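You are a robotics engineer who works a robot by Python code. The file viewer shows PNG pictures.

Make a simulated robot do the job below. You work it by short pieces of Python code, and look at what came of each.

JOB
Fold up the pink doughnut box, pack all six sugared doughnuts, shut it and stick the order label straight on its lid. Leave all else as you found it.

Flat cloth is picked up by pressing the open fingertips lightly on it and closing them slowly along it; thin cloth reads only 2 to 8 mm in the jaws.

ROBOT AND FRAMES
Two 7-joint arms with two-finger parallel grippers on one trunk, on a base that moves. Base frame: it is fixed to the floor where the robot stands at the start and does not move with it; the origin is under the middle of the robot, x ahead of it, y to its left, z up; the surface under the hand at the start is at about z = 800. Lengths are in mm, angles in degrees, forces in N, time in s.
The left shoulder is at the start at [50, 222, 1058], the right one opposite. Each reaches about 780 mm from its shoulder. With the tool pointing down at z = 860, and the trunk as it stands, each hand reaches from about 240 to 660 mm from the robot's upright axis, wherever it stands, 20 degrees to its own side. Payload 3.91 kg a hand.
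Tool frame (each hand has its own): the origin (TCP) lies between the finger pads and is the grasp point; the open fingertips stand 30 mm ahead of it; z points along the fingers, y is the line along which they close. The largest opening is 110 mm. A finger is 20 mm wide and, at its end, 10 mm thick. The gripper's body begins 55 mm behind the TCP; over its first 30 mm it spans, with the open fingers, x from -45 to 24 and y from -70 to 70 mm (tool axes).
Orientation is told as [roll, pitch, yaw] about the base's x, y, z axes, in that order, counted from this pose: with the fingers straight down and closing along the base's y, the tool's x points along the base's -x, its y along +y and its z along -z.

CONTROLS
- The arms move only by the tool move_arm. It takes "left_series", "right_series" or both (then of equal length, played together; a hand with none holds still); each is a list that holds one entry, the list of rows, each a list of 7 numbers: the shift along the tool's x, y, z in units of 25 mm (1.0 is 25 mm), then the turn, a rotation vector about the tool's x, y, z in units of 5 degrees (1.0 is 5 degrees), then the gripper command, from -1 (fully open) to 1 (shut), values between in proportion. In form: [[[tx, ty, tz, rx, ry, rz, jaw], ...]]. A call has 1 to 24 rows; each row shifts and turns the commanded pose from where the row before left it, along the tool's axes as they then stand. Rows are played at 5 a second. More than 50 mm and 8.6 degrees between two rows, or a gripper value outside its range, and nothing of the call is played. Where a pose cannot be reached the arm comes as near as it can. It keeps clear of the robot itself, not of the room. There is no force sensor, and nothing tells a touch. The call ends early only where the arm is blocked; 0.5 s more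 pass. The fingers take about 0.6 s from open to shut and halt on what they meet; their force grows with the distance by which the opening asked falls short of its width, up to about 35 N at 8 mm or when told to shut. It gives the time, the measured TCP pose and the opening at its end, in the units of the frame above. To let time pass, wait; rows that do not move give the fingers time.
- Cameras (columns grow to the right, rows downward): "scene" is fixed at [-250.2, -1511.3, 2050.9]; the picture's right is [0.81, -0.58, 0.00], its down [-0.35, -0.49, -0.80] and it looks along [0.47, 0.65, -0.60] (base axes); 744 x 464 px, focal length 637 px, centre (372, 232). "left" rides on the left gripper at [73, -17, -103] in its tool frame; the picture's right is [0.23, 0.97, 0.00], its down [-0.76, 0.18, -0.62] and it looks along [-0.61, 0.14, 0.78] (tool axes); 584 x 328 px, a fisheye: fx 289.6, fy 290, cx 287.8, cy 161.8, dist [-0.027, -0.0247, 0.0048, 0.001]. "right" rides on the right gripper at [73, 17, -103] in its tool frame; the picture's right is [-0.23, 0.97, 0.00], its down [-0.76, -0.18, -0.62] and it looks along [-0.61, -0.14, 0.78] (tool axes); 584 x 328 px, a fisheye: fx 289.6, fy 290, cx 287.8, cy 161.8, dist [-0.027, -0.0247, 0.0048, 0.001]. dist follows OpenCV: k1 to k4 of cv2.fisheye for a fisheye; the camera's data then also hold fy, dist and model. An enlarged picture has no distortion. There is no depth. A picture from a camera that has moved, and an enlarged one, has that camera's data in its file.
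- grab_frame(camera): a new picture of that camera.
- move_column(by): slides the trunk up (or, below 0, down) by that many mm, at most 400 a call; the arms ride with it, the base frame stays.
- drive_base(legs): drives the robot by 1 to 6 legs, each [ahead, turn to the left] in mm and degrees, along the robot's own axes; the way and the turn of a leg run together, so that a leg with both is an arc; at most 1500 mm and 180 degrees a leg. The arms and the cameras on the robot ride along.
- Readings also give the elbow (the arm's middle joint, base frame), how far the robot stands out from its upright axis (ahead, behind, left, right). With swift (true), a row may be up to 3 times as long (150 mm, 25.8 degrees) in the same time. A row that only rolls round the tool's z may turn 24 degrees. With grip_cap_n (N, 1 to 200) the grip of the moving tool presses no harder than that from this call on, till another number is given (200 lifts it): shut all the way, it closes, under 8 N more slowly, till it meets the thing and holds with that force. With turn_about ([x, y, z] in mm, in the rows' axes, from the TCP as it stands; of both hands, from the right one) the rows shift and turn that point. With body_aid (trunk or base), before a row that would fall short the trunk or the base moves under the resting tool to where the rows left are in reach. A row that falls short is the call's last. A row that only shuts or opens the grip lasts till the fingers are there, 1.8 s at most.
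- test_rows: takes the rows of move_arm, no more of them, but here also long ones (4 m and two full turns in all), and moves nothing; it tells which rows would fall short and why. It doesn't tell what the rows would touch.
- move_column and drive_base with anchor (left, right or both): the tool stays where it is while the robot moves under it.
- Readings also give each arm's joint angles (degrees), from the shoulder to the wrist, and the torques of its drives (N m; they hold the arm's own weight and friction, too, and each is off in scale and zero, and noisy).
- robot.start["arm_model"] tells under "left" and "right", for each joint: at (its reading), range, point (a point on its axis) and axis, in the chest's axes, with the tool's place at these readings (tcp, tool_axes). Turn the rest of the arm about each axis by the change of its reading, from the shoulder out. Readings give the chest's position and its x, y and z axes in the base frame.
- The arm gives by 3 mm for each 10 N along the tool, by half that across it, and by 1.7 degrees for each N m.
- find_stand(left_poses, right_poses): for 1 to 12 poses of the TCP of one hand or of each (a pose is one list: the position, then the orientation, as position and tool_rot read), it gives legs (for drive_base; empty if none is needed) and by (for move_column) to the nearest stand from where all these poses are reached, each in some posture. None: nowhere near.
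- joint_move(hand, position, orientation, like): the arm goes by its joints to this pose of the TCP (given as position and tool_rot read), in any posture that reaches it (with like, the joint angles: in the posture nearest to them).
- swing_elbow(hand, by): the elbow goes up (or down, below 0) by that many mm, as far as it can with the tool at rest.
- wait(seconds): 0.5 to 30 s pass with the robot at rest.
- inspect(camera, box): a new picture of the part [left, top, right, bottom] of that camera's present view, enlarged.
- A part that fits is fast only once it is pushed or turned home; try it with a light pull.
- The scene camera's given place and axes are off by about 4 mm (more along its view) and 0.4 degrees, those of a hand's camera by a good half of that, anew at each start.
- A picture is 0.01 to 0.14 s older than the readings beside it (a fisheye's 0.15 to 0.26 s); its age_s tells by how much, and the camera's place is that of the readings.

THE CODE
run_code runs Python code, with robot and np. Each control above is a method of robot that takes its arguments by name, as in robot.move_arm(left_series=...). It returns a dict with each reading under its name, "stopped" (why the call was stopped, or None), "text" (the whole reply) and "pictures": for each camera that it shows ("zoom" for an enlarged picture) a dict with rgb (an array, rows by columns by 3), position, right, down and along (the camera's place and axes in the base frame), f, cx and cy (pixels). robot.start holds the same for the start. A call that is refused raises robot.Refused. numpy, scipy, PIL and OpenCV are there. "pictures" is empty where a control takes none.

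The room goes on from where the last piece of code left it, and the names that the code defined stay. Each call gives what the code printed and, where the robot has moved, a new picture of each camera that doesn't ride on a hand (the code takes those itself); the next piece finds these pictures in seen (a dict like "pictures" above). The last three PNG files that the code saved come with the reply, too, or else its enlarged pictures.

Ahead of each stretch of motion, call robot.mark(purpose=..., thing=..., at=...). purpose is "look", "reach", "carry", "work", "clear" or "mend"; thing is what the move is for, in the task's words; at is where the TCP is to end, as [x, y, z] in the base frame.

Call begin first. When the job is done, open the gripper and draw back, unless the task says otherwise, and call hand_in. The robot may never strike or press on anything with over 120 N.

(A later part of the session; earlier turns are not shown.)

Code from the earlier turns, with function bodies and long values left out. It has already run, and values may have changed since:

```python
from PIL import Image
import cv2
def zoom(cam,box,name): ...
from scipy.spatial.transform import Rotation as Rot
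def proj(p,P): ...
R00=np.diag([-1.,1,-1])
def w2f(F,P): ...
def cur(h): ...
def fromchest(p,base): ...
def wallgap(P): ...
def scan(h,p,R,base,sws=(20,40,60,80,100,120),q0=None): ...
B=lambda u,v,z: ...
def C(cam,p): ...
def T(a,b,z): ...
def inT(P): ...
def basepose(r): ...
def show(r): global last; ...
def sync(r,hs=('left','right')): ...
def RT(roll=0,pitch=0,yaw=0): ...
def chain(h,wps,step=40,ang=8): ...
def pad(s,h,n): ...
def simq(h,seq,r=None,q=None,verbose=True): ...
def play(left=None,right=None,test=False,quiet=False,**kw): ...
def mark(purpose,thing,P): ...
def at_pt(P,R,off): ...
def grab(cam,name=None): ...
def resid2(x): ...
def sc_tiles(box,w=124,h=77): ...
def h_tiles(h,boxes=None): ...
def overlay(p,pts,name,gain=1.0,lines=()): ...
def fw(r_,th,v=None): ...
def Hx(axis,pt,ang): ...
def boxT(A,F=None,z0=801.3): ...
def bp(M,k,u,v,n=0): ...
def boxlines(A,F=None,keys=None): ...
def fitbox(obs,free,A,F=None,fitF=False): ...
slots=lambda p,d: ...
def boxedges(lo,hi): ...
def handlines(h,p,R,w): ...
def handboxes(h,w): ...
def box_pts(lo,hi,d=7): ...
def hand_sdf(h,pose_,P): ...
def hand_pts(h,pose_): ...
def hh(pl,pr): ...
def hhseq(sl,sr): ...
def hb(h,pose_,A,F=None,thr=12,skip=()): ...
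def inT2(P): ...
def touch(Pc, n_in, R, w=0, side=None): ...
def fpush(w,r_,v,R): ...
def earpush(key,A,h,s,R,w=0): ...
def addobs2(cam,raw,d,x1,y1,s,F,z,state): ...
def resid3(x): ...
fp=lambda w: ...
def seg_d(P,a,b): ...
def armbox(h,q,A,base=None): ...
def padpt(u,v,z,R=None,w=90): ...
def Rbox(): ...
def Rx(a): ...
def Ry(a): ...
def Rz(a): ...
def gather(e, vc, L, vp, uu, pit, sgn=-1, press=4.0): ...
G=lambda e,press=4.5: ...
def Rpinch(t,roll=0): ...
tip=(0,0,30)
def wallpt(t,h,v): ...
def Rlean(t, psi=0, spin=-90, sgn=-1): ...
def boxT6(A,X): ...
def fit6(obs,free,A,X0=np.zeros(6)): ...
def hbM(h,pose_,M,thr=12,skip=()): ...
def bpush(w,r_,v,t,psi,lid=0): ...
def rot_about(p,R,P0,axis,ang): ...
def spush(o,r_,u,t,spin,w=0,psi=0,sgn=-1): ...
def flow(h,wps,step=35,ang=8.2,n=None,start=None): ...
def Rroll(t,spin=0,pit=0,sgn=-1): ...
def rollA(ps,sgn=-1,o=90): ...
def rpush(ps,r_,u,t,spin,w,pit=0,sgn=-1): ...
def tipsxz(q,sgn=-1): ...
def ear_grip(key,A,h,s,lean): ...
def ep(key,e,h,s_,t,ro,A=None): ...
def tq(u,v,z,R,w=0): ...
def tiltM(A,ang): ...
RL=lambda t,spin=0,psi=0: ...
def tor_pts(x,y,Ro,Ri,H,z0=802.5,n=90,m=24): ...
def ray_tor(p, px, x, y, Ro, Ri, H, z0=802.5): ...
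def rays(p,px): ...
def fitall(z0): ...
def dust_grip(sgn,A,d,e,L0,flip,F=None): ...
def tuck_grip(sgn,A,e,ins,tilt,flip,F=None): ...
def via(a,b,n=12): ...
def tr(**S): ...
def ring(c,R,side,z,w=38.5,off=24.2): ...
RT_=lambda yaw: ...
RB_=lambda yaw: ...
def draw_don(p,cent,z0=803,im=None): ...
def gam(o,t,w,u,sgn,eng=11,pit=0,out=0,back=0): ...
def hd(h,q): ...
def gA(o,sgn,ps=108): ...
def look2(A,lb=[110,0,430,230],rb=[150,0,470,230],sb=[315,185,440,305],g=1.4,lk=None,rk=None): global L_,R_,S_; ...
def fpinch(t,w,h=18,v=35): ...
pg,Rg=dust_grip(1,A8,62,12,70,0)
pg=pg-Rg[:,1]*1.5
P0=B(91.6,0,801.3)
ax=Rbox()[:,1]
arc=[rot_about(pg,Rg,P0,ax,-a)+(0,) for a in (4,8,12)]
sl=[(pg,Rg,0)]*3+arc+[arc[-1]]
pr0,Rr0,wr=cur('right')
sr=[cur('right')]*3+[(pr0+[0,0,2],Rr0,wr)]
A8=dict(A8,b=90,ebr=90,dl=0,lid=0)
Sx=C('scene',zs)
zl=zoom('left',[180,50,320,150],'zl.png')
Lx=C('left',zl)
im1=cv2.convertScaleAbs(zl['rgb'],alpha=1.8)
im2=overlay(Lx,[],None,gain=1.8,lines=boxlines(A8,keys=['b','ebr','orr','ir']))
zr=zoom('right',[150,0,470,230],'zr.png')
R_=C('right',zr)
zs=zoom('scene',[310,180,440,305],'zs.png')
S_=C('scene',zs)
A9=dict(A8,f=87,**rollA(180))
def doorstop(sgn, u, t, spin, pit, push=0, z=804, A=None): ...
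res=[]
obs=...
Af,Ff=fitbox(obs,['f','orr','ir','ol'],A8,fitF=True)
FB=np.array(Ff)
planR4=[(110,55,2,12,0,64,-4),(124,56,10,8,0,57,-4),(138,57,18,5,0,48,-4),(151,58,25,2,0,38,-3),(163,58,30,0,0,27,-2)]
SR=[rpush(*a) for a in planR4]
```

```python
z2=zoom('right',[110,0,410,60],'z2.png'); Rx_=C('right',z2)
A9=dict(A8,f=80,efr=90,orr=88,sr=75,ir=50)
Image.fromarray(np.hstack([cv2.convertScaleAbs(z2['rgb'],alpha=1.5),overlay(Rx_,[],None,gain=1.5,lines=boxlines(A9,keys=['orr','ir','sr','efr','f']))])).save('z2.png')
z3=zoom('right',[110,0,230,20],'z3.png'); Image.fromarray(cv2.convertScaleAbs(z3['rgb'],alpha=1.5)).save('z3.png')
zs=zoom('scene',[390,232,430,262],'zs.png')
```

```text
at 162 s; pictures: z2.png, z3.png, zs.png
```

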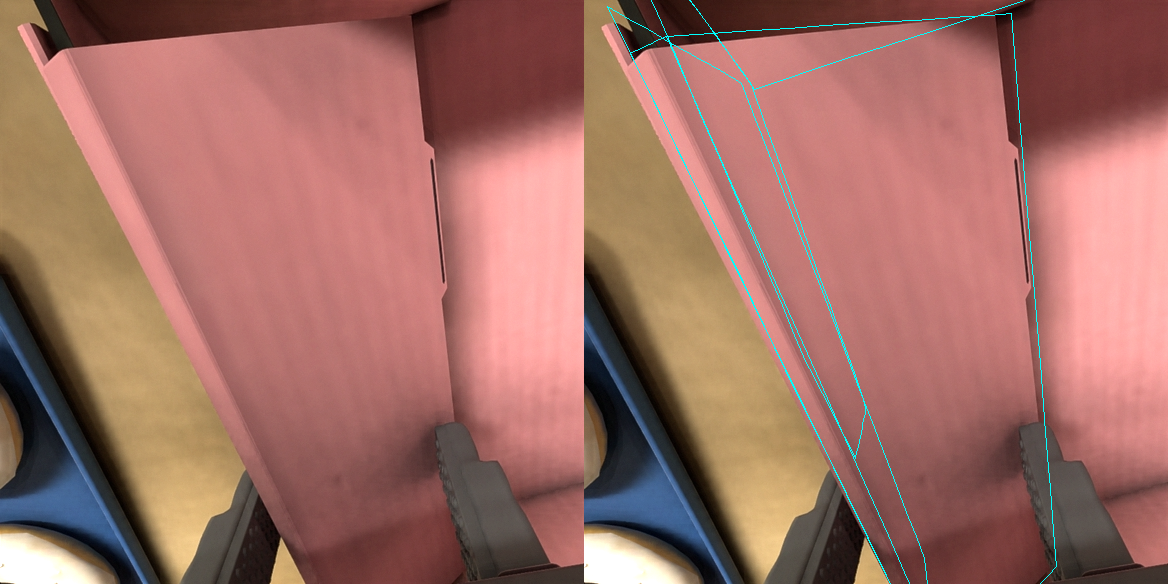

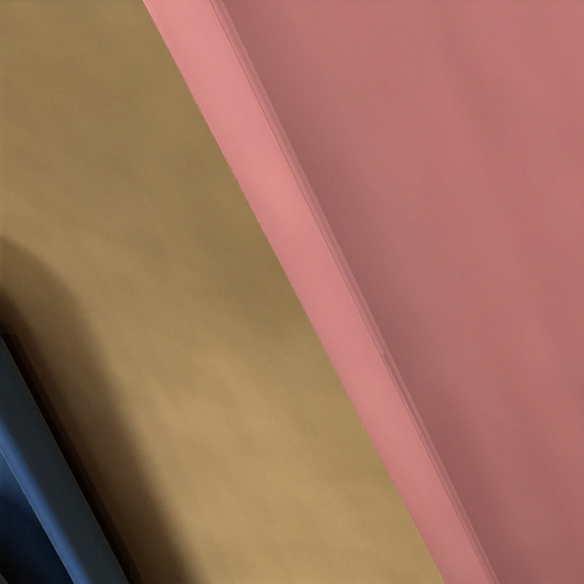

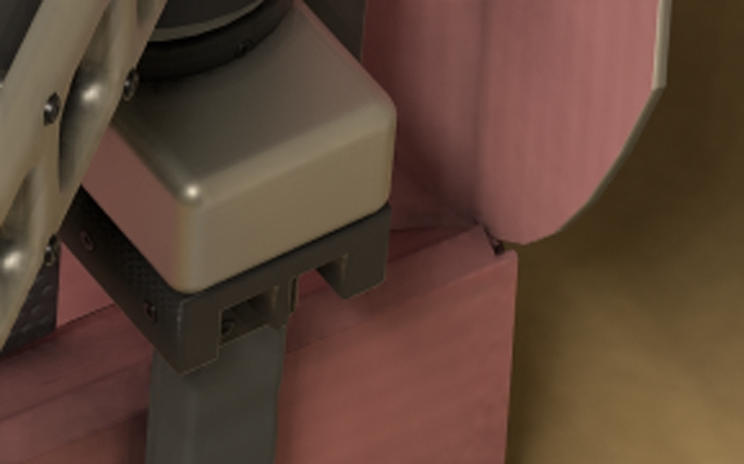

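```python
Rv=Rroll(0,0,-2)
s=SR[2:]+[(B(31,-140.7-2.2+w/2,851),Rv,w) for w in (19,13)]+[(B(31,-137.6,851),Rv,8.5)]*2
mark('mend','right inner wall of the doughnut box',s[-1][0])
r=play(right=s)
A9=dict(A8,f=82,efr=90,**rollA(180))
z2=zoom('right',[110,0,410,60],'z2.png'); Rx_=C('right',z2)
Image.fromarray(np.hstack([cv2.convertScaleAbs(z2['rgb'],alpha=1.7),overlay(Rx_,[],None,gain=1.7,lines=boxlines(A9,keys=['orr','ir','sr','efr','f']))])).save('z2.png')
zs=zoom('scene',[310,180,440,305],'zs.png'); S_=C('scene',zs)
Image.fromarray(np.hstack([cv2.convertScaleAbs(zs['rgb'],alpha=1.3),overlay(S_,[],None,gain=1.3,lines=boxlines(A9))])).save('zs.png')
z1=zoom('right',[235,0,325,100],'z1.png'); Image.fromarray(cv2.convertScaleAbs(z1['rgb'],alpha=2.2)).save('z1.png')
print([l for l in r['text'].split('\n') if l.split(':')[0] not in r])
```

```text
t 164.3 stopped None base [ 206.8 -122.8   -5.3 1178.4]
  left T [752.4 118.6 946.8] rot [  1.2 -69.8 -96.5] w 2.2 | err T [-0.3  2.7  0.3] [ 0.2 -0.4  0.5] | q [ 55.  32. -56.  62. 128. -69. -86.] elbow [ 440.  338. 1042.]
  right T [ 756.3 -197.9  851.3] rot [-0.2 -2.  -3.3] w 9.4 | err T [ 2.  -1.1  0.3] [-0.2  0.   0. ] | q [  47.   33.  -48.   84. -128.   97. -147.] elbow [ 536. -390. 1012.]
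[]
at 164 s; pictures: scene, z2.png, zs.png, z1.png
```

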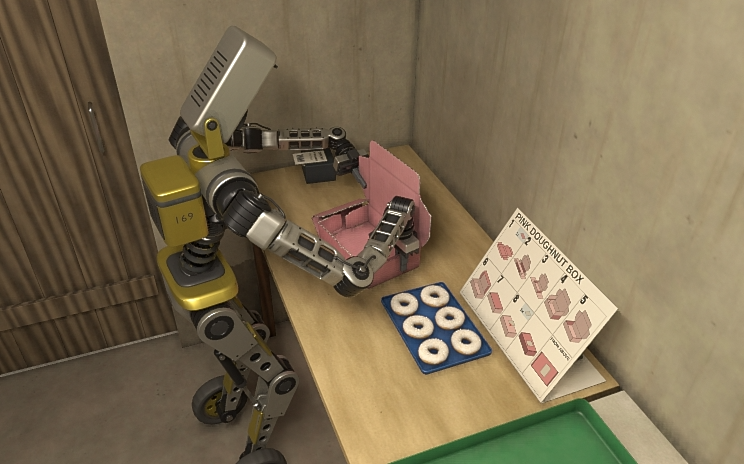

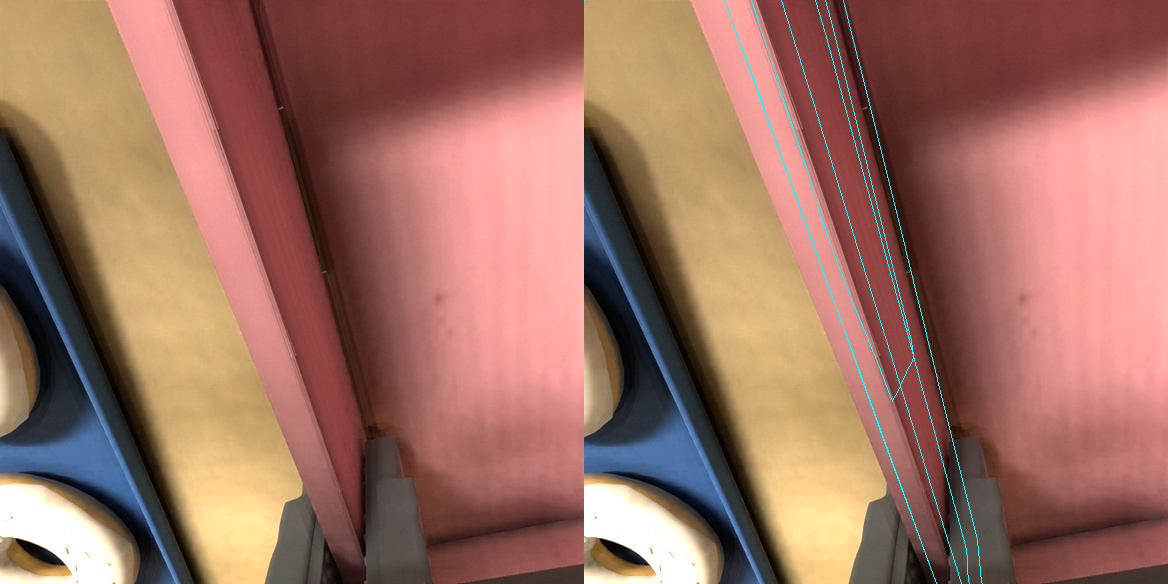

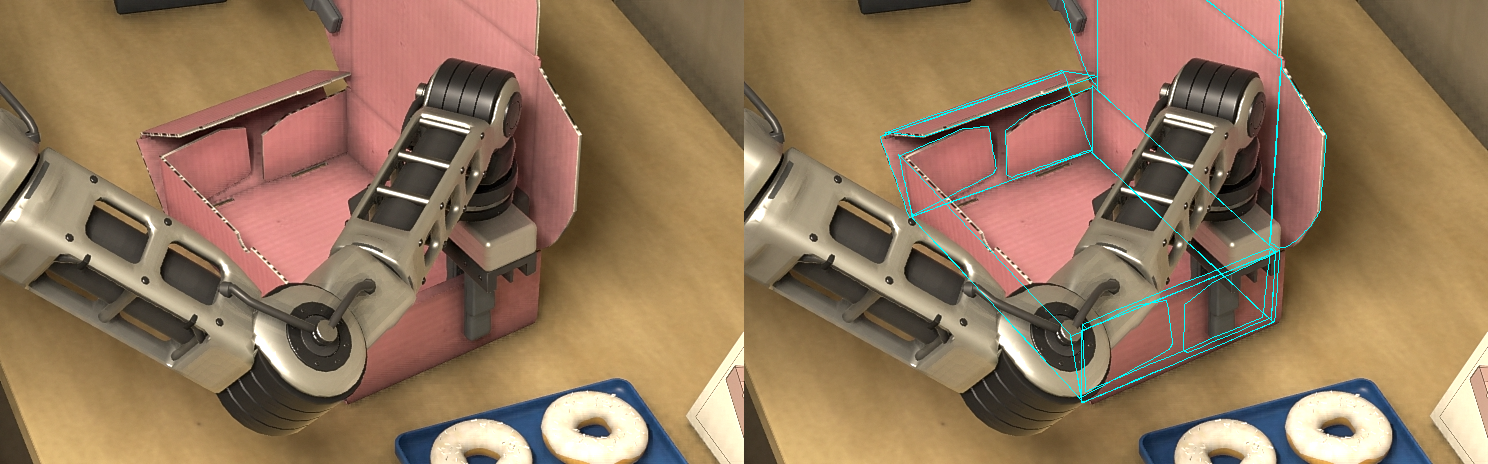

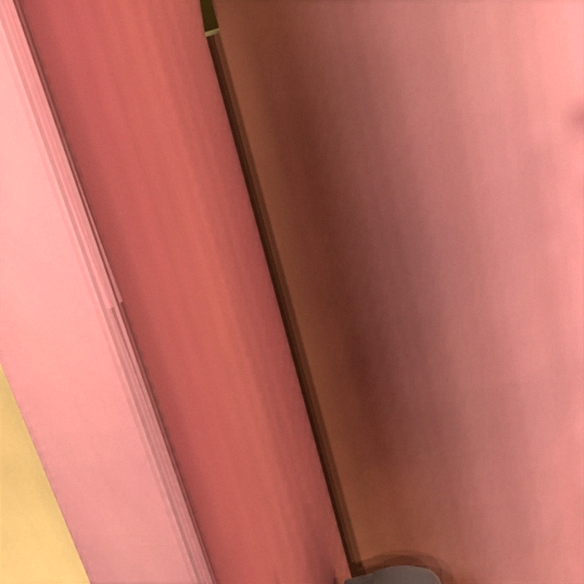

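```python
A9=dict(A9,f=87,b=89)
p0,R0,_=cur('left')
ds=doorstop(-1,-15,42,0,-12,push=-3,z=806); pre=(ds[0]-ds[1][:,2]*30,ds[1],0)
Rm=R0@Rot.from_rotvec(Rot.from_matrix(R0.T@ds[1]).as_rotvec()*0.55).as_matrix()
sl=[(p0,R0,22)]*2+[(p0-R0[:,2]*32,R0,24),(p0-R0[:,2]*64,R0,24)]
sl+=flow('left',[(p0-R0[:,2]*64-Rbox()[:,0]*45+[0,0,8],R0@Rot.from_rotvec(Rot.from_matrix(R0.T@ds[1]).as_rotvec()*0.12).as_matrix(),16),(B(-5,95,965),Rm,0),(ds[0]-ds[1][:,2]*120,ds[1],0),pre],step=36,start=sl[-1])
ok=True
for i,q in enumerate(sl):
    c=hb('left',q,A9,thr=14); d=hh(q,cur('right'))[0]; print(np.round(w2f(FB,q[0])),c,round(d))
    if i>3 and (any(x[2]<8 for x in c) or d<10): ok=False
play(left=sl,test=True); print(ok)
```

```text
[ 91. 169. 947.] [('tip+', 'lid', 8.5), ('tip+', 'dl', 5.5), ('tip-', 'dl', 12.5), ('fin+', 'dl', 6.4), ('fin-', 'dl', 11.7)] 222
[ 91. 169. 947.] [('tip+', 'lid', 8.5), ('tip+', 'dl', 5.5), ('tip-', 'dl', 12.5), ('fin+', 'dl', 6.4), ('fin-', 'dl', 11.7)] 222
[ 92. 199. 957.] [('tip+', 'dl', 7.6), ('tip-', 'dl', 12.7), ('fin+', 'dl', 8.5), ('fin-', 'dl', 13.0)] 252
[ 94. 229. 968.] [('tip+', 'dl', 9.0), ('tip-', 'dl', 13.3)] 282
[ 61. 229. 974.] [('tip+', 'dl', 12.5)] 280
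[ 42. 212. 975.] [] 262
[ 31. 185. 973.] [] 234
[ 20. 158. 970.] [] 207
[  9. 131. 968.] [] 180
[ -2. 103. 966.] [] 154
[-11.  79. 959.] [] 130
[-19.  56. 951.] [] 109
[-27.  33. 943.] [] 88
[-34.  11. 935.] [] 70
[-42. -12. 927.] [] 54
[-42. -35. 909.] [] 39
[-35. -59. 884.] [] 34
[-27. -82. 858.] [] 17
 sim left qmin [ 51.   7. -86.  59.  53. -76. -87.] qmax [ 67.  50. -54. 109. 131. -31.  90.] elbow b [217. 401.] end elbow [ 493.  217. 1023.] sw 68 err 0.2
18 rows; every row is in reach
True
at 164 s; pictures: scene
```

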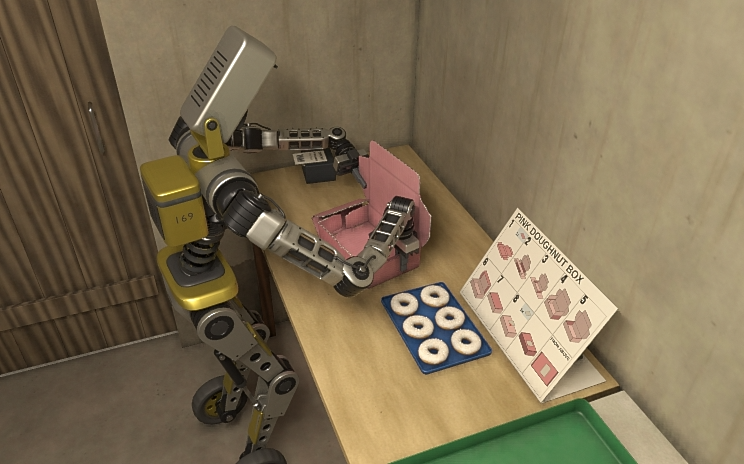

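```python
sl=[(q[0],q[1],34) if i<4 else q for i,q in enumerate(sl)]
pr0,Rr0,_=cur('right')
mark('reach','foot of the right inner wall of the doughnut box',pre[0])
play(left=sl,right=[(pr0,Rr0,5)])
zl=zoom('left',[130,0,450,230],'zl.png'); L_=C('left',zl)
Image.fromarray(np.hstack([cv2.convertScaleAbs(zl['rgb'],alpha=1.6),overlay(L_,[bp(boxT(A9),'base',u,-132.9,1.3) for u in (-67,-30,30,67)],None,gain=1.6,lines=boxlines(A9,keys=['ir','sr','base','f']))])).save('zl.png')
z2=zoom('left',[170,0,330,130],'z2.png'); Image.fromarray(cv2.convertScaleAbs(z2['rgb'],alpha=2)).save('z2.png')
```

```text
t 168.6 stopped None base [ 206.8 -123.    -5.3 1178.2]
  left T [ 686.3 -154.2  856.6] rot [-42.3  -9.1   5. ] w 0.0 | err T [ 0.4 -0.6 -1.3] [ 0.3 -0.2  0.3] | q [ 58.   6. -86.  82.  53. -44.  86.] elbow [ 490.  213. 1024.]
  right T [ 756.4 -197.2  851.8] rot [-0.1 -2.  -3.2] w 9.0 | err T [ 2.2 -0.4  0.8] [-0.1  0.   0.1] | q [  47.   32.  -48.   84. -128.   97. -147.] elbow [ 537. -392. 1011.]
at 169 s; pictures: scene, zl.png, z2.png
```

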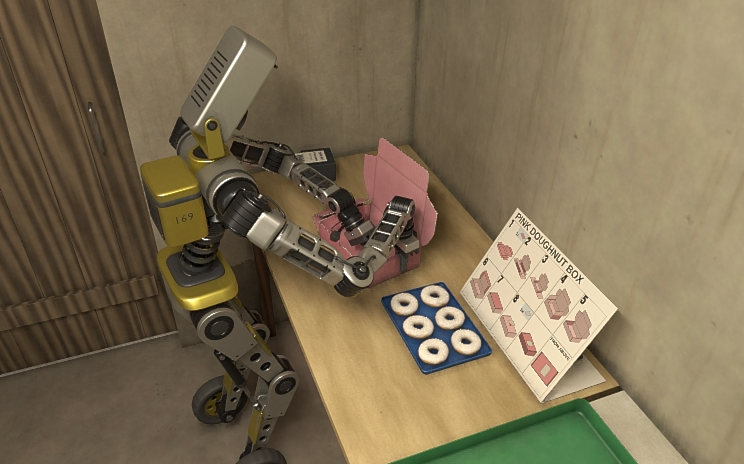

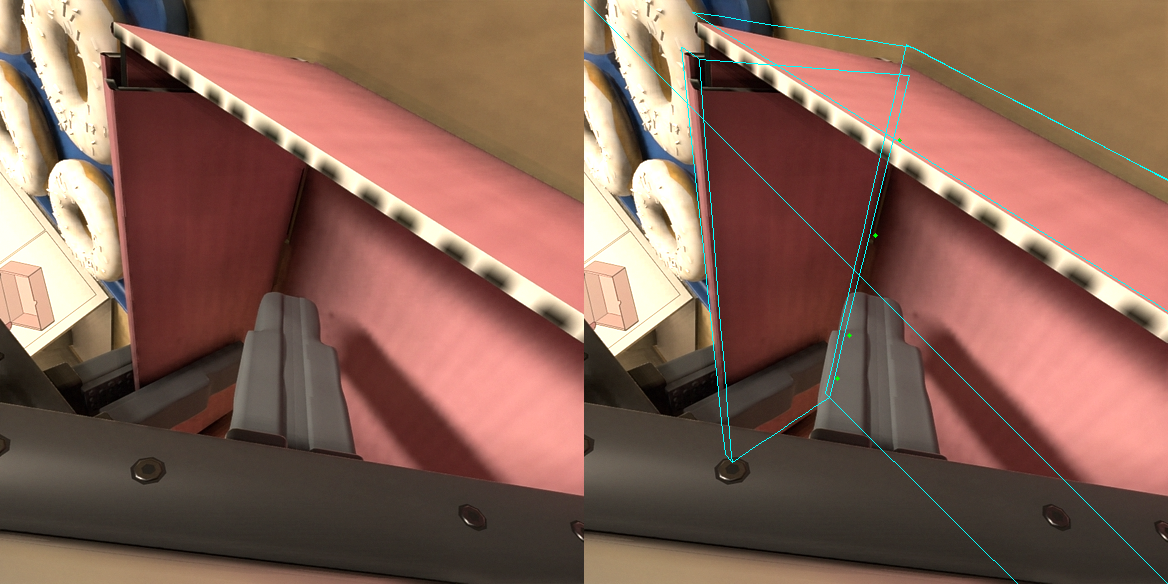

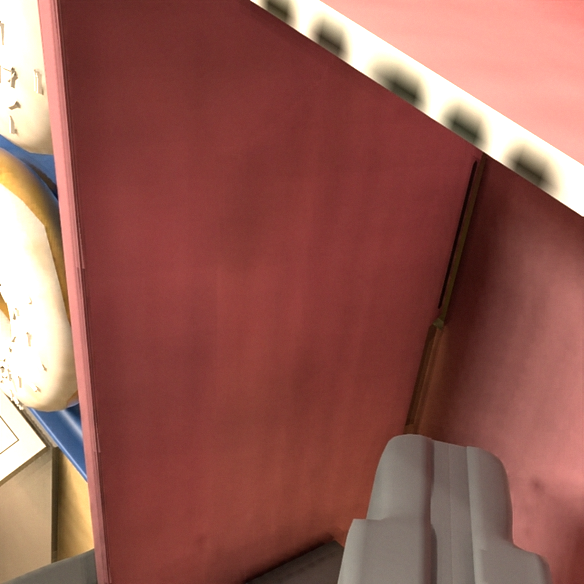

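```python
print(proj(C('left',grab('left')),np.array([B(-89,-137,876),B(-48,-133,803)])))
z2=zoom('left',[185,15,250,75],'z2.png'); a=cv2.convertScaleAbs(z2['rgb'],alpha=2)
z3=zoom('left',[262,55,312,110],'z3.png'); b=cv2.convertScaleAbs(z3['rgb'],alpha=3.2); Z3=C('left',z3)
Image.fromarray(np.hstack([a,b])).save('z2.png'); print(Z3['f'],np.linalg.norm(Z3['position']-B(-48,-133,803)))
zs=zoom('scene',[340,130,450,290],'zs.png'); S_=C('scene',zs)
Image.fromarray(np.hstack([cv2.convertScaleAbs(zs['rgb'],alpha=1.3),overlay(S_,[],None,gain=1.3,lines=boxlines(dict(A9,b=82)))])).save('zs.png')
zs2=zoom('scene',[400,232,440,262],'zs2.png')
```

```text
[[184.84 -27.5 ]
 [297.58  31.94]]
2178.6 171.58879556689885
at 169 s; pictures: z2.png, zs.png, zs2.png
```

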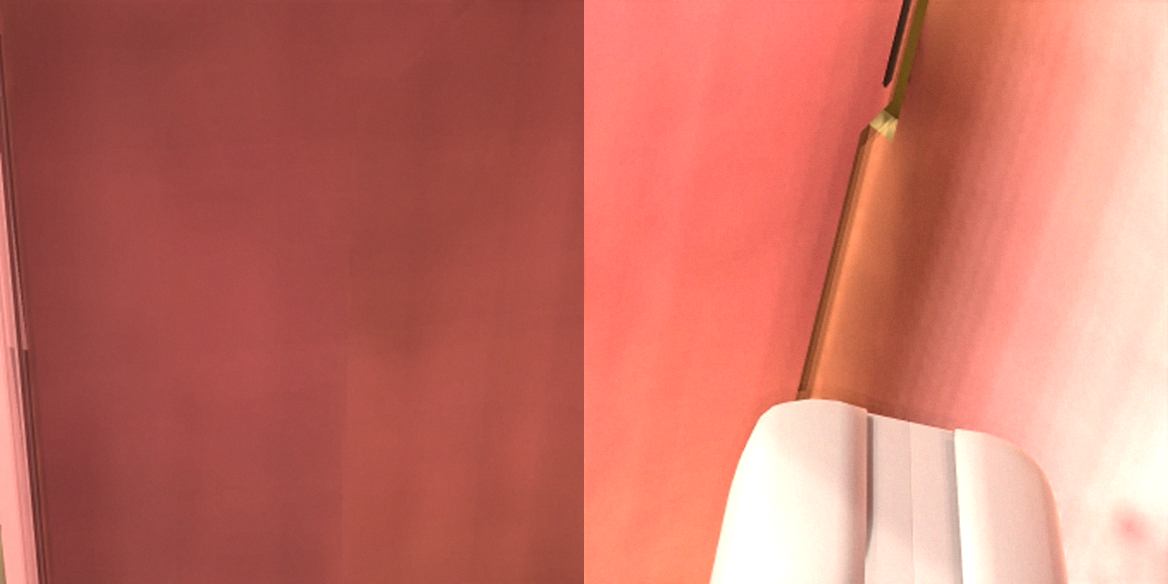

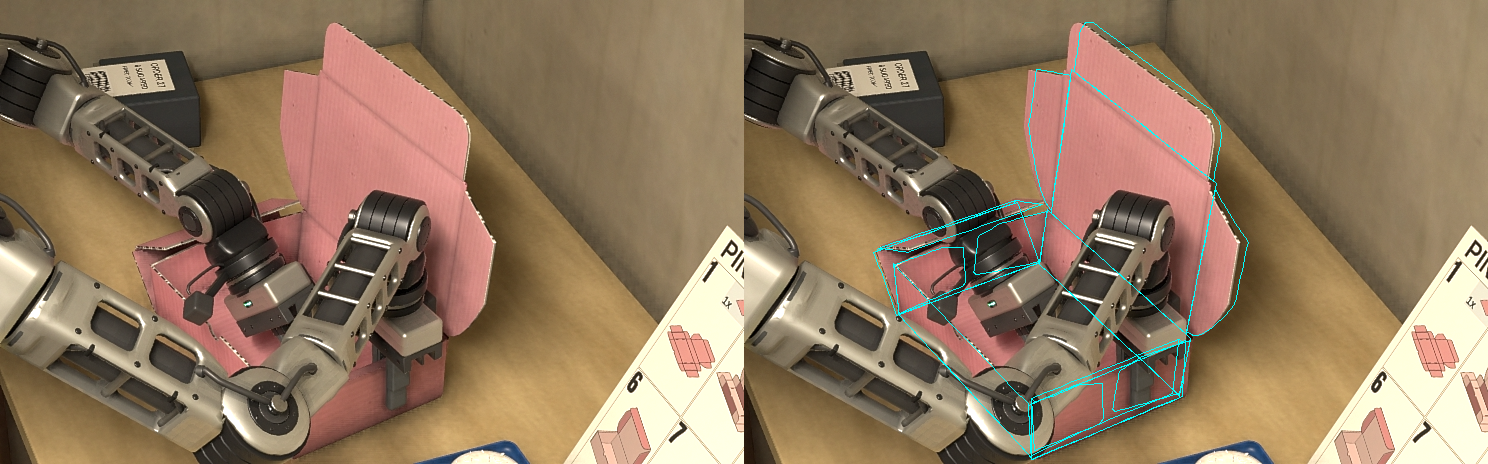

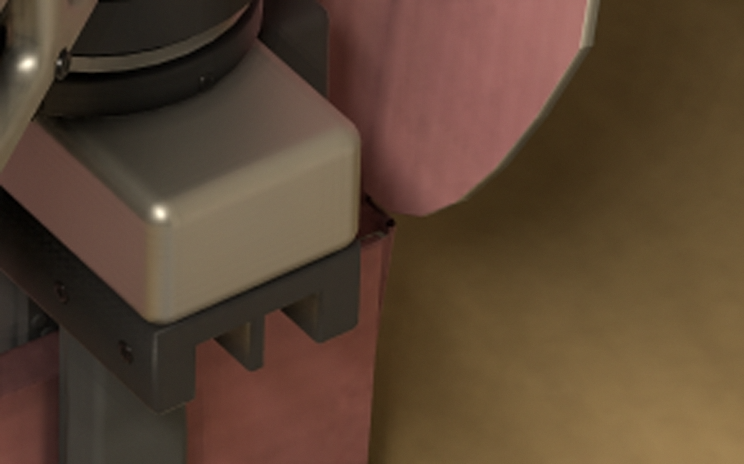

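```python
def toppress(sgn,u,t,dz,pit=0,spin=0,dv=0):
    R=Rbox()@Rx(sgn*t)@Ry(pit)@Rz(spin)@R00
    return (at_pt(B(u,sgn*(133.3+dv),877+dz),R,tip),R,0)
dsf=doorstop(-1,-15,42,0,-12,push=0,z=802.6)
for t in (10,14,18):
    print(t,[(u,pit,hh(dsf,toppress(-1,u,t,0,pit))[0]) for u in (-70,-55,0,15,25,35) for pit in (0,)], [(u,pit,hh(dsf,toppress(-1,u,t,0,pit))[0]) for u,pit in ((15,8),(-60,-15))])
print(hh(dsf,cur('right')),hh(dsf,toppress(-1,20,14,0)),hh(dsf,toppress(-1,-55,10,0)))
for t2,pit2 in ((50,-12),(50,0),(48,-6)):
    d2=doorstop(-1,-15,t2,0,pit2,push=0,z=802.6); print(t2,pit2,hb('left',d2,A9,thr=20,skip=('ir','sr','orr','efr','ebr')),hh(d2,cur('right'))[0],[(u,hh(d2,toppress(-1,u,14,0))[0]) for u in (-55,-30,0,15,25)])
```

```text
10 [(-70, 0, 2.8), (-55, 0, 1.4), (0, 0, 5.1), (15, 0, 11.3), (25, 0, 20.9), (35, 0, 30.0)] [(15, 8, 19.1), (-60, -15, 0.9)]
14 [(-70, 0, 1.8), (-55, 0, -0.7), (0, 0, 2.3), (15, 0, 10.4), (25, 0, 20.2), (35, 0, 23.4)] [(15, 8, 18.9), (-60, -15, 0.9)]
18 [(-70, 0, -0.5), (-55, 0, -3.5), (0, 0, -0.7), (15, 0, 9.9), (25, 0, 14.5), (35, 0, 17.1)] [(15, 8, 15.6), (-60, -15, 0.9)]
(14.1, 'L housing', 'R housing') (15.3, 'L housing', 'R housing') (1.4, 'L housing', 'R fin+')
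50 -12 [('tip+', 'base', 0.8), ('tip-', 'base', 7.9), ('fin+', 'base', 14.2), ('housing', 'base', 17.1), ('cyl', 'f', 19.7), ('cam', 'f', 11.1), ('tip+', 'table', 2.6), ('tip-', 'table', 10.3), ('fin+', 'table', 16.7), ('housing', 'table', 19.7)] 14.3 [(-55, 6.7), (-30, 6.0), (0, 6.2), (15, 11.9), (25, 20.9)]
50 0 [('tip+', 'base', 0.2), ('tip-', 'base', 7.7), ('fin+', 'base', 14.9), ('cam', 'f', 17.7), ('tip+', 'table', 2.6), ('tip-', 'table', 10.3), ('fin+', 'table', 17.3)] -4.1 [(-55, 7.6), (-30, 7.6), (0, 7.6), (15, 7.6), (25, 7.6)]
48 -6 [('tip+', 'base', 0.8), ('tip-', 'base', 7.6), ('fin+', 'base', 15.7), ('cam', 'f', 16.1), ('tip+', 'table', 2.6), ('tip-', 'table', 10.0), ('fin+', 'table', 18.0)] 5.2 [(-55, 6.8), (-30, 4.3), (0, 4.5), (15, 4.6), (25, 7.4)]
at 169 s; pictures: none, as the robot has not moved
```

```python
d1=doorstop(-1,-15,42,0,-12,push=-3,z=809); d2=doorstop(-1,-15,42,0,-12,push=1.5,z=805.5); d3=doorstop(-1,-15,42,0,-12,push=2,z=800.5)
pr0,Rr0,_=cur('right')
tp0=toppress(-1,15,15,9,6)
sl=[d1,d2,d3,d3]
sr=[cur('right')]*4+[(pr0,Rr0,20)]*2+[(pr0+[0,0,36],Rr0,20),(pr0+[0,0,68],Rr0,20)]
sr+=flow('right',[tp0],start=sr[-1],n=3)+[tp0]
for q in sr[5:]: print(np.round(w2f(FB,q[0])),hh(d3,q),hb('right',q,dict(A9,b=84),thr=12))
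play(left=sl,right=sr,test=True)
mark('work','right inner wall of the doughnut box (press its top down)',tp0[0])
r=play(left=sl,right=sr)
def tabview(name=None):
    p=C('left',grab('left')); c=proj(p,B(-42,-133,803)); x,y=int(c[0]),max(int(c[1]),25)
    z=zoom('left',[x-25,y-25,x+25,y+25],'tmp.png'); return cv2.convertScaleAbs(z['rgb'],alpha=2.6)
def cornerview():
    z=zoom('left',[120,0,300,60],'tmp.png'); return cv2.convertScaleAbs(z['rgb'],alpha=1.8)
v0=tabview(); c0=cornerview()
Image.fromarray(np.hstack([v0,c0])).save('z2.png')
zr=zoom('right',[200,20,400,200],'zr.png'); R_=C('right',zr)
Image.fromarray(np.hstack([cv2.convertScaleAbs(zr['rgb'],alpha=1.4),overlay(R_,[],None,gain=1.4,lines=boxlines(A9,keys=['orr','ir','sr']))])).save('zr.png')
zl=zoom('left',[130,0,450,230],'zl.png')
```

```text
[  31. -138.  851.] (12.5, 'L block', 'R housing') [('tip+', 'ebr', 9.1), ('tip-', 'ebr', 8.3), ('fin+', 'ebr', 9.1), ('fin-', 'ebr', 8.3), ('tip+', 'orr', 11.8), ('tip-', 'orr', 5.6), ('fin+', 'orr', 11.8), ('fin-', 'orr', 5.6), ('fin+', 'sr', 5.3), ('fin-', 'sr', 5.6), ('tip+', 'ir', 5.3), ('fin+', 'ir', 5.3)]
[  31. -138.  887.] (22.1, 'L housing', 'R housing') [('tip+', 'ebr', 9.1), ('tip-', 'ebr', 8.3), ('tip+', 'orr', 11.8), ('tip-', 'orr', 5.6), ('fin-', 'orr', 11.7), ('tip+', 'sr', 5.3), ('tip-', 'sr', 5.6), ('fin+', 'sr', 11.6), ('fin-', 'sr', 11.7), ('tip+', 'ir', 5.3), ('fin+', 'ir', 11.6)]
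[  31. -138.  919.] (30.4, 'L housing', 'R fin+') []
[  27. -134.  918.] (25.6, 'L housing', 'R fin+') [('tip-', 'orr', 11.5), ('tip+', 'sr', 11.0), ('tip-', 'sr', 11.5), ('tip+', 'ir', 11.0)]
[  22. -130.  916.] (21.0, 'L housing', 'R fin+') [('tip-', 'orr', 10.1), ('tip+', 'sr', 9.0), ('tip-', 'sr', 9.9), ('tip+', 'ir', 9.0), ('tip-', 'ir', 10.6)]
[  18. -126.  915.] (16.5, 'L housing', 'R fin+') [('tip+', 'orr', 10.5), ('tip-', 'orr', 9.6), ('tip+', 'sr', 8.0), ('tip-', 'sr', 8.2), ('tip+', 'ir', 8.0), ('tip-', 'ir', 8.2)]
[  18. -126.  915.] (16.5, 'L housing', 'R fin+') [('tip+', 'orr', 10.5), ('tip-', 'orr', 9.6), ('tip+', 'sr', 8.0), ('tip-', 'sr', 8.2), ('tip+', 'ir', 8.0), ('tip-', 'ir', 8.2)]
 sim left qmin [ 57.   1. -87.  73.  54. -40.  82.] qmax [ 58.   2. -87.  75.  54. -39.  82.] elbow b [185. 193.] end elbow [ 493.  185. 1016.] sw 67 err 0.1
 sim right qmin [  46.   26.  -55.   84. -129.   97. -146.] qmax [  57.   33.  -46.   90. -124.  118. -139.] elbow b [-393. -355.] end elbow [ 570. -355. 1040.] sw 57 err 0.0
12 rows; every row is in reach
t 172.2 stopped None base [ 207.5 -122.    -5.3 1178.2]
  left T [ 698.8 -175.9  831.1] rot [-42.7  -9.3   5.1] w 0.0 | err T [1.9 0.6 0.6] [-0.  -0.4  0.3] | q [ 58.   0. -88.  73.  54. -39.  83.] elbow [ 495.  186. 1019.]
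  right T [ 739.1 -191.3  916.2] rot [-14.9   5.7  -5. ] w 0.1 | err T [-0.1 -3.8  1.4] [ 0.2 -0.1 -0.1] | q [  69.   32.  -73.   84. -114.  108. -133.] elbow [ 588. -376. 1090.]
at 172 s; pictures: scene, z2.png, zr.png, zl.png
```

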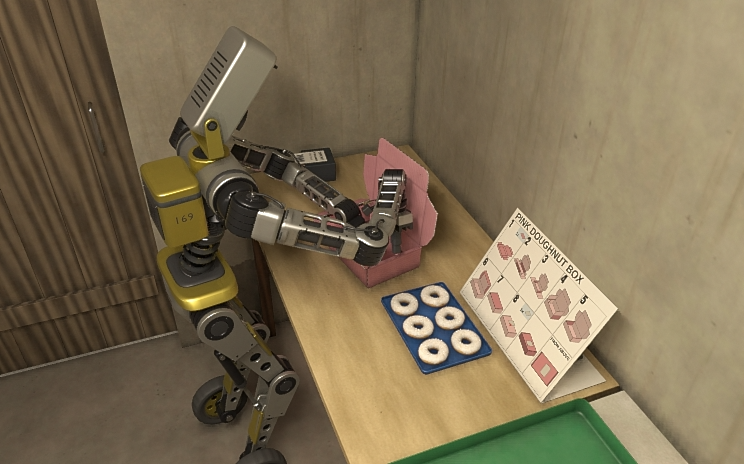

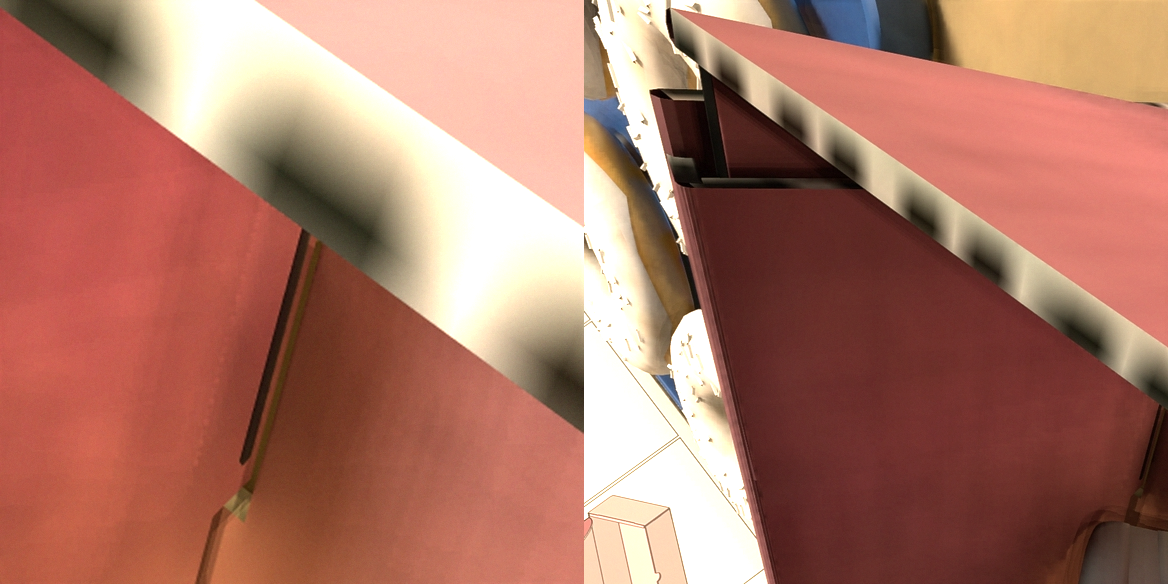

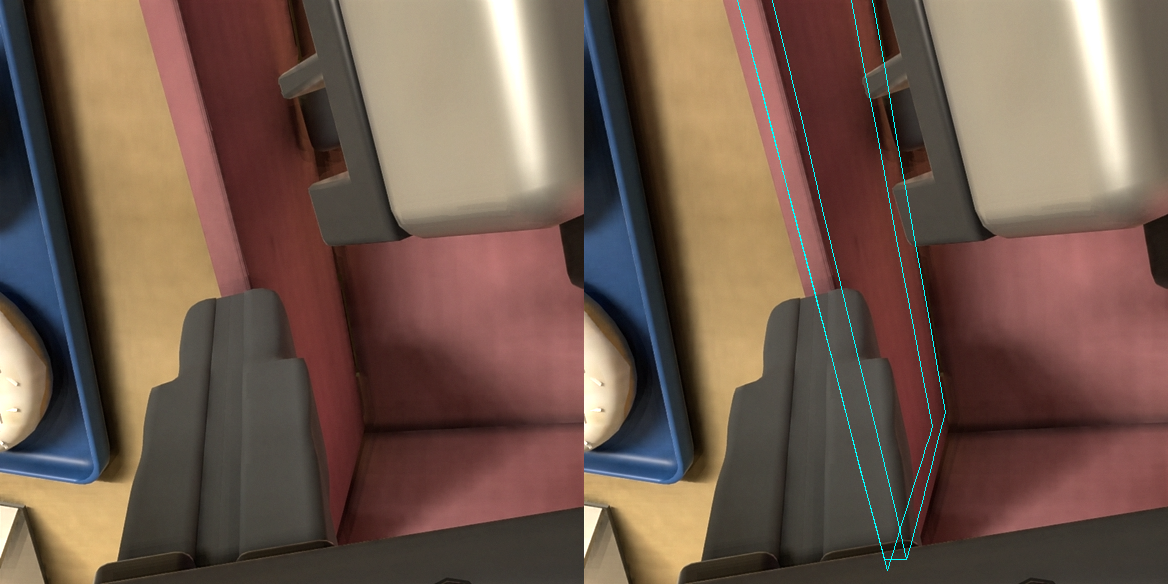

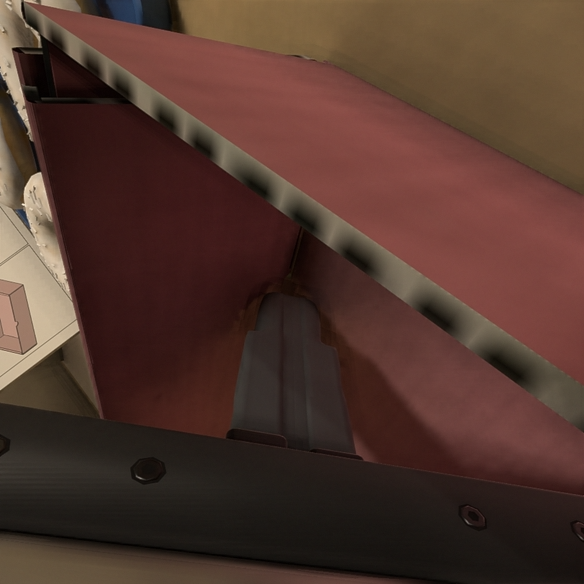

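```python
d4=doorstop(-1,-15,42,0,-12,push=2,z=799)
sr=[toppress(-1,15,15,dz,6,dv=-2.5) for dz in (2,-4,-10,-10)]
mark('work','right inner wall of the doughnut box (press its top down)',sr[-1][0])
r=play(left=[d4],right=sr)
print([l for l in r['text'].split('\n') if l.split(':')[0] not in r])
v1=tabview(); c1=cornerview()
Image.fromarray(np.hstack([v0,v1])).save('z2.png'); Image.fromarray(np.hstack([c0,c1])).save('z3.png')
zr=zoom('right',[200,20,400,200],'zr.png')
```

```text
t 173.2 stopped None base [ 205.4 -122.6   -5.3 1177.7]
  left T [ 698.6 -175.8  831.1] rot [-42.9  -9.5   5.3] w 0.0 | err T [1.7 0.7 2.1] [-0.2 -0.6  0.5] | q [ 57.   0. -88.  72.  54. -38.  83.] elbow [ 498.  186. 1019.]
  right T [ 737.5 -186.8  904.3] rot [-15.4   5.7  -5.2] w 0.1 | err T [-1.2 -1.7  8.5] [-0.3 -0.1 -0.3] | q [  70.   31.  -78.   83. -113.  105. -132.] elbow [ 586. -372. 1095.]
[]
at 173 s; pictures: scene, z2.png, z3.png, zr.png
```

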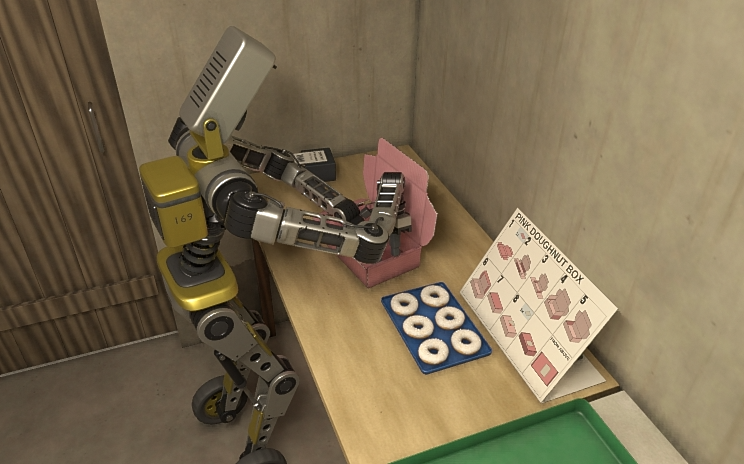

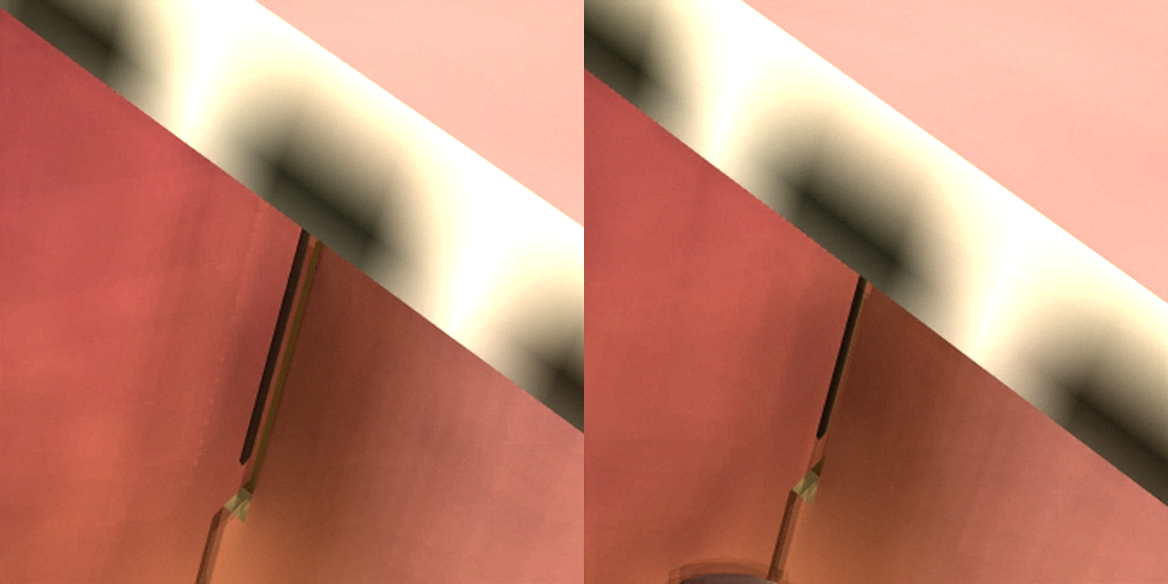

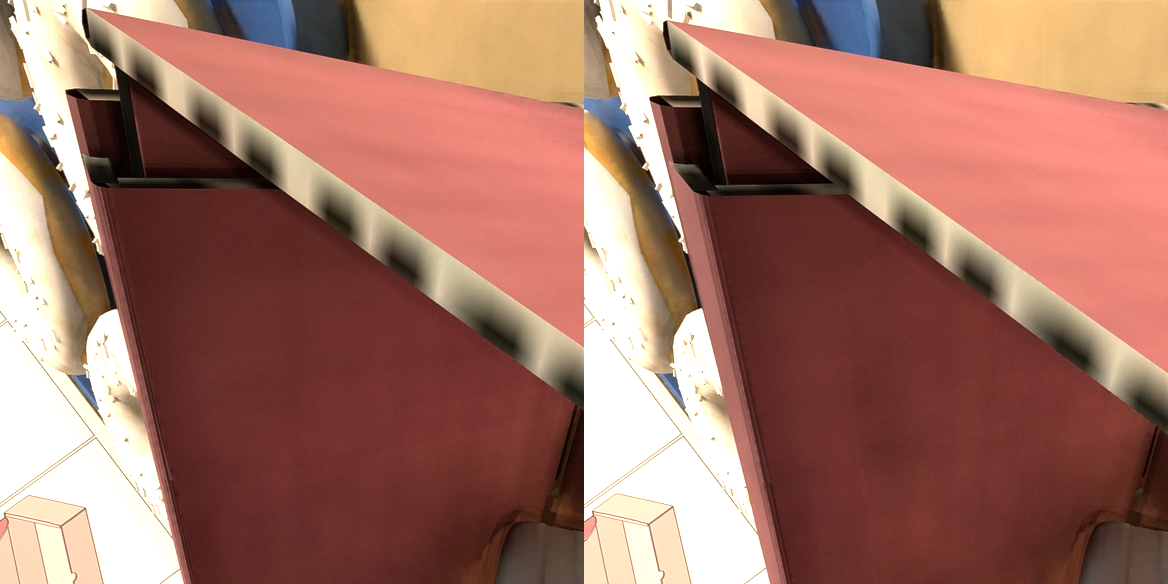

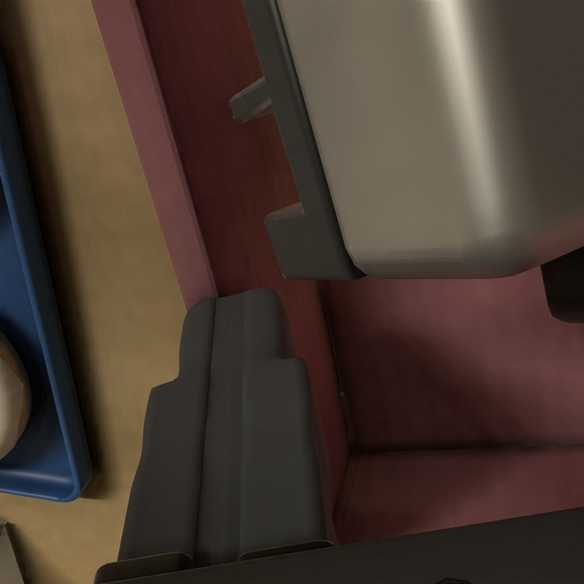

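```python
mark('work','right inner wall of the doughnut box (press its top down)',sr[-1][0])
r=play(right=[toppress(-1,15,15,-14,6,dv=-2.5)]*2)
v2=tabview(); c2=cornerview()
r=play(right=[toppress(-1,15,15,dz,6,dv=-2) for dz in (-3,10)])
v3=tabview(); c3=cornerview()
Image.fromarray(np.hstack([v2,v3])).save('z2.png'); Image.fromarray(np.hstack([c2,c3])).save('z3.png')
```

```text
t 173.8 stopped None base [ 205.  -122.4   -5.3 1177.6]
  left T [ 698.5 -175.8  831.1] rot [-43.1  -9.5   5.2] w 0.0 | err T [1.6 0.7 2.1] [-0.4 -0.6  0.4] | q [ 57.   0. -88.  72.  54. -38.  83.] elbow [ 498.  186. 1019.]
  right T [ 737.3 -186.3  903.2] rot [-15.3   5.4  -5.2] w 0.1 | err T [-1.4 -1.2 11.4] [-0.3 -0.4 -0.3] | q [  70.   31.  -78.   83. -113.  105. -132.] elbow [ 590. -374. 1094.]
t 175.0 stopped None base [ 207.6 -121.7   -5.3 1178.1]
  left T [ 698.7 -175.9  830.8] rot [-42.9  -9.2   5.1] w 0.0 | err T [1.8 0.7 1.8] [-0.2 -0.3  0.3] | q [ 57.   0. -88.  73.  54. -39.  83.] elbow [ 498.  186. 1019.]
  right T [ 739.1 -187.7  915.2] rot [-15.    5.6  -5. ] w 0.1 | err T [ 0.3 -2.1 -0.6] [ 0.1 -0.2 -0.1] | q [  74.   32.  -81.   84. -109.  104. -131.] elbow [ 591. -376. 1107.]
at 175 s; pictures: scene, tmp.png, z2.png, z3.png
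```

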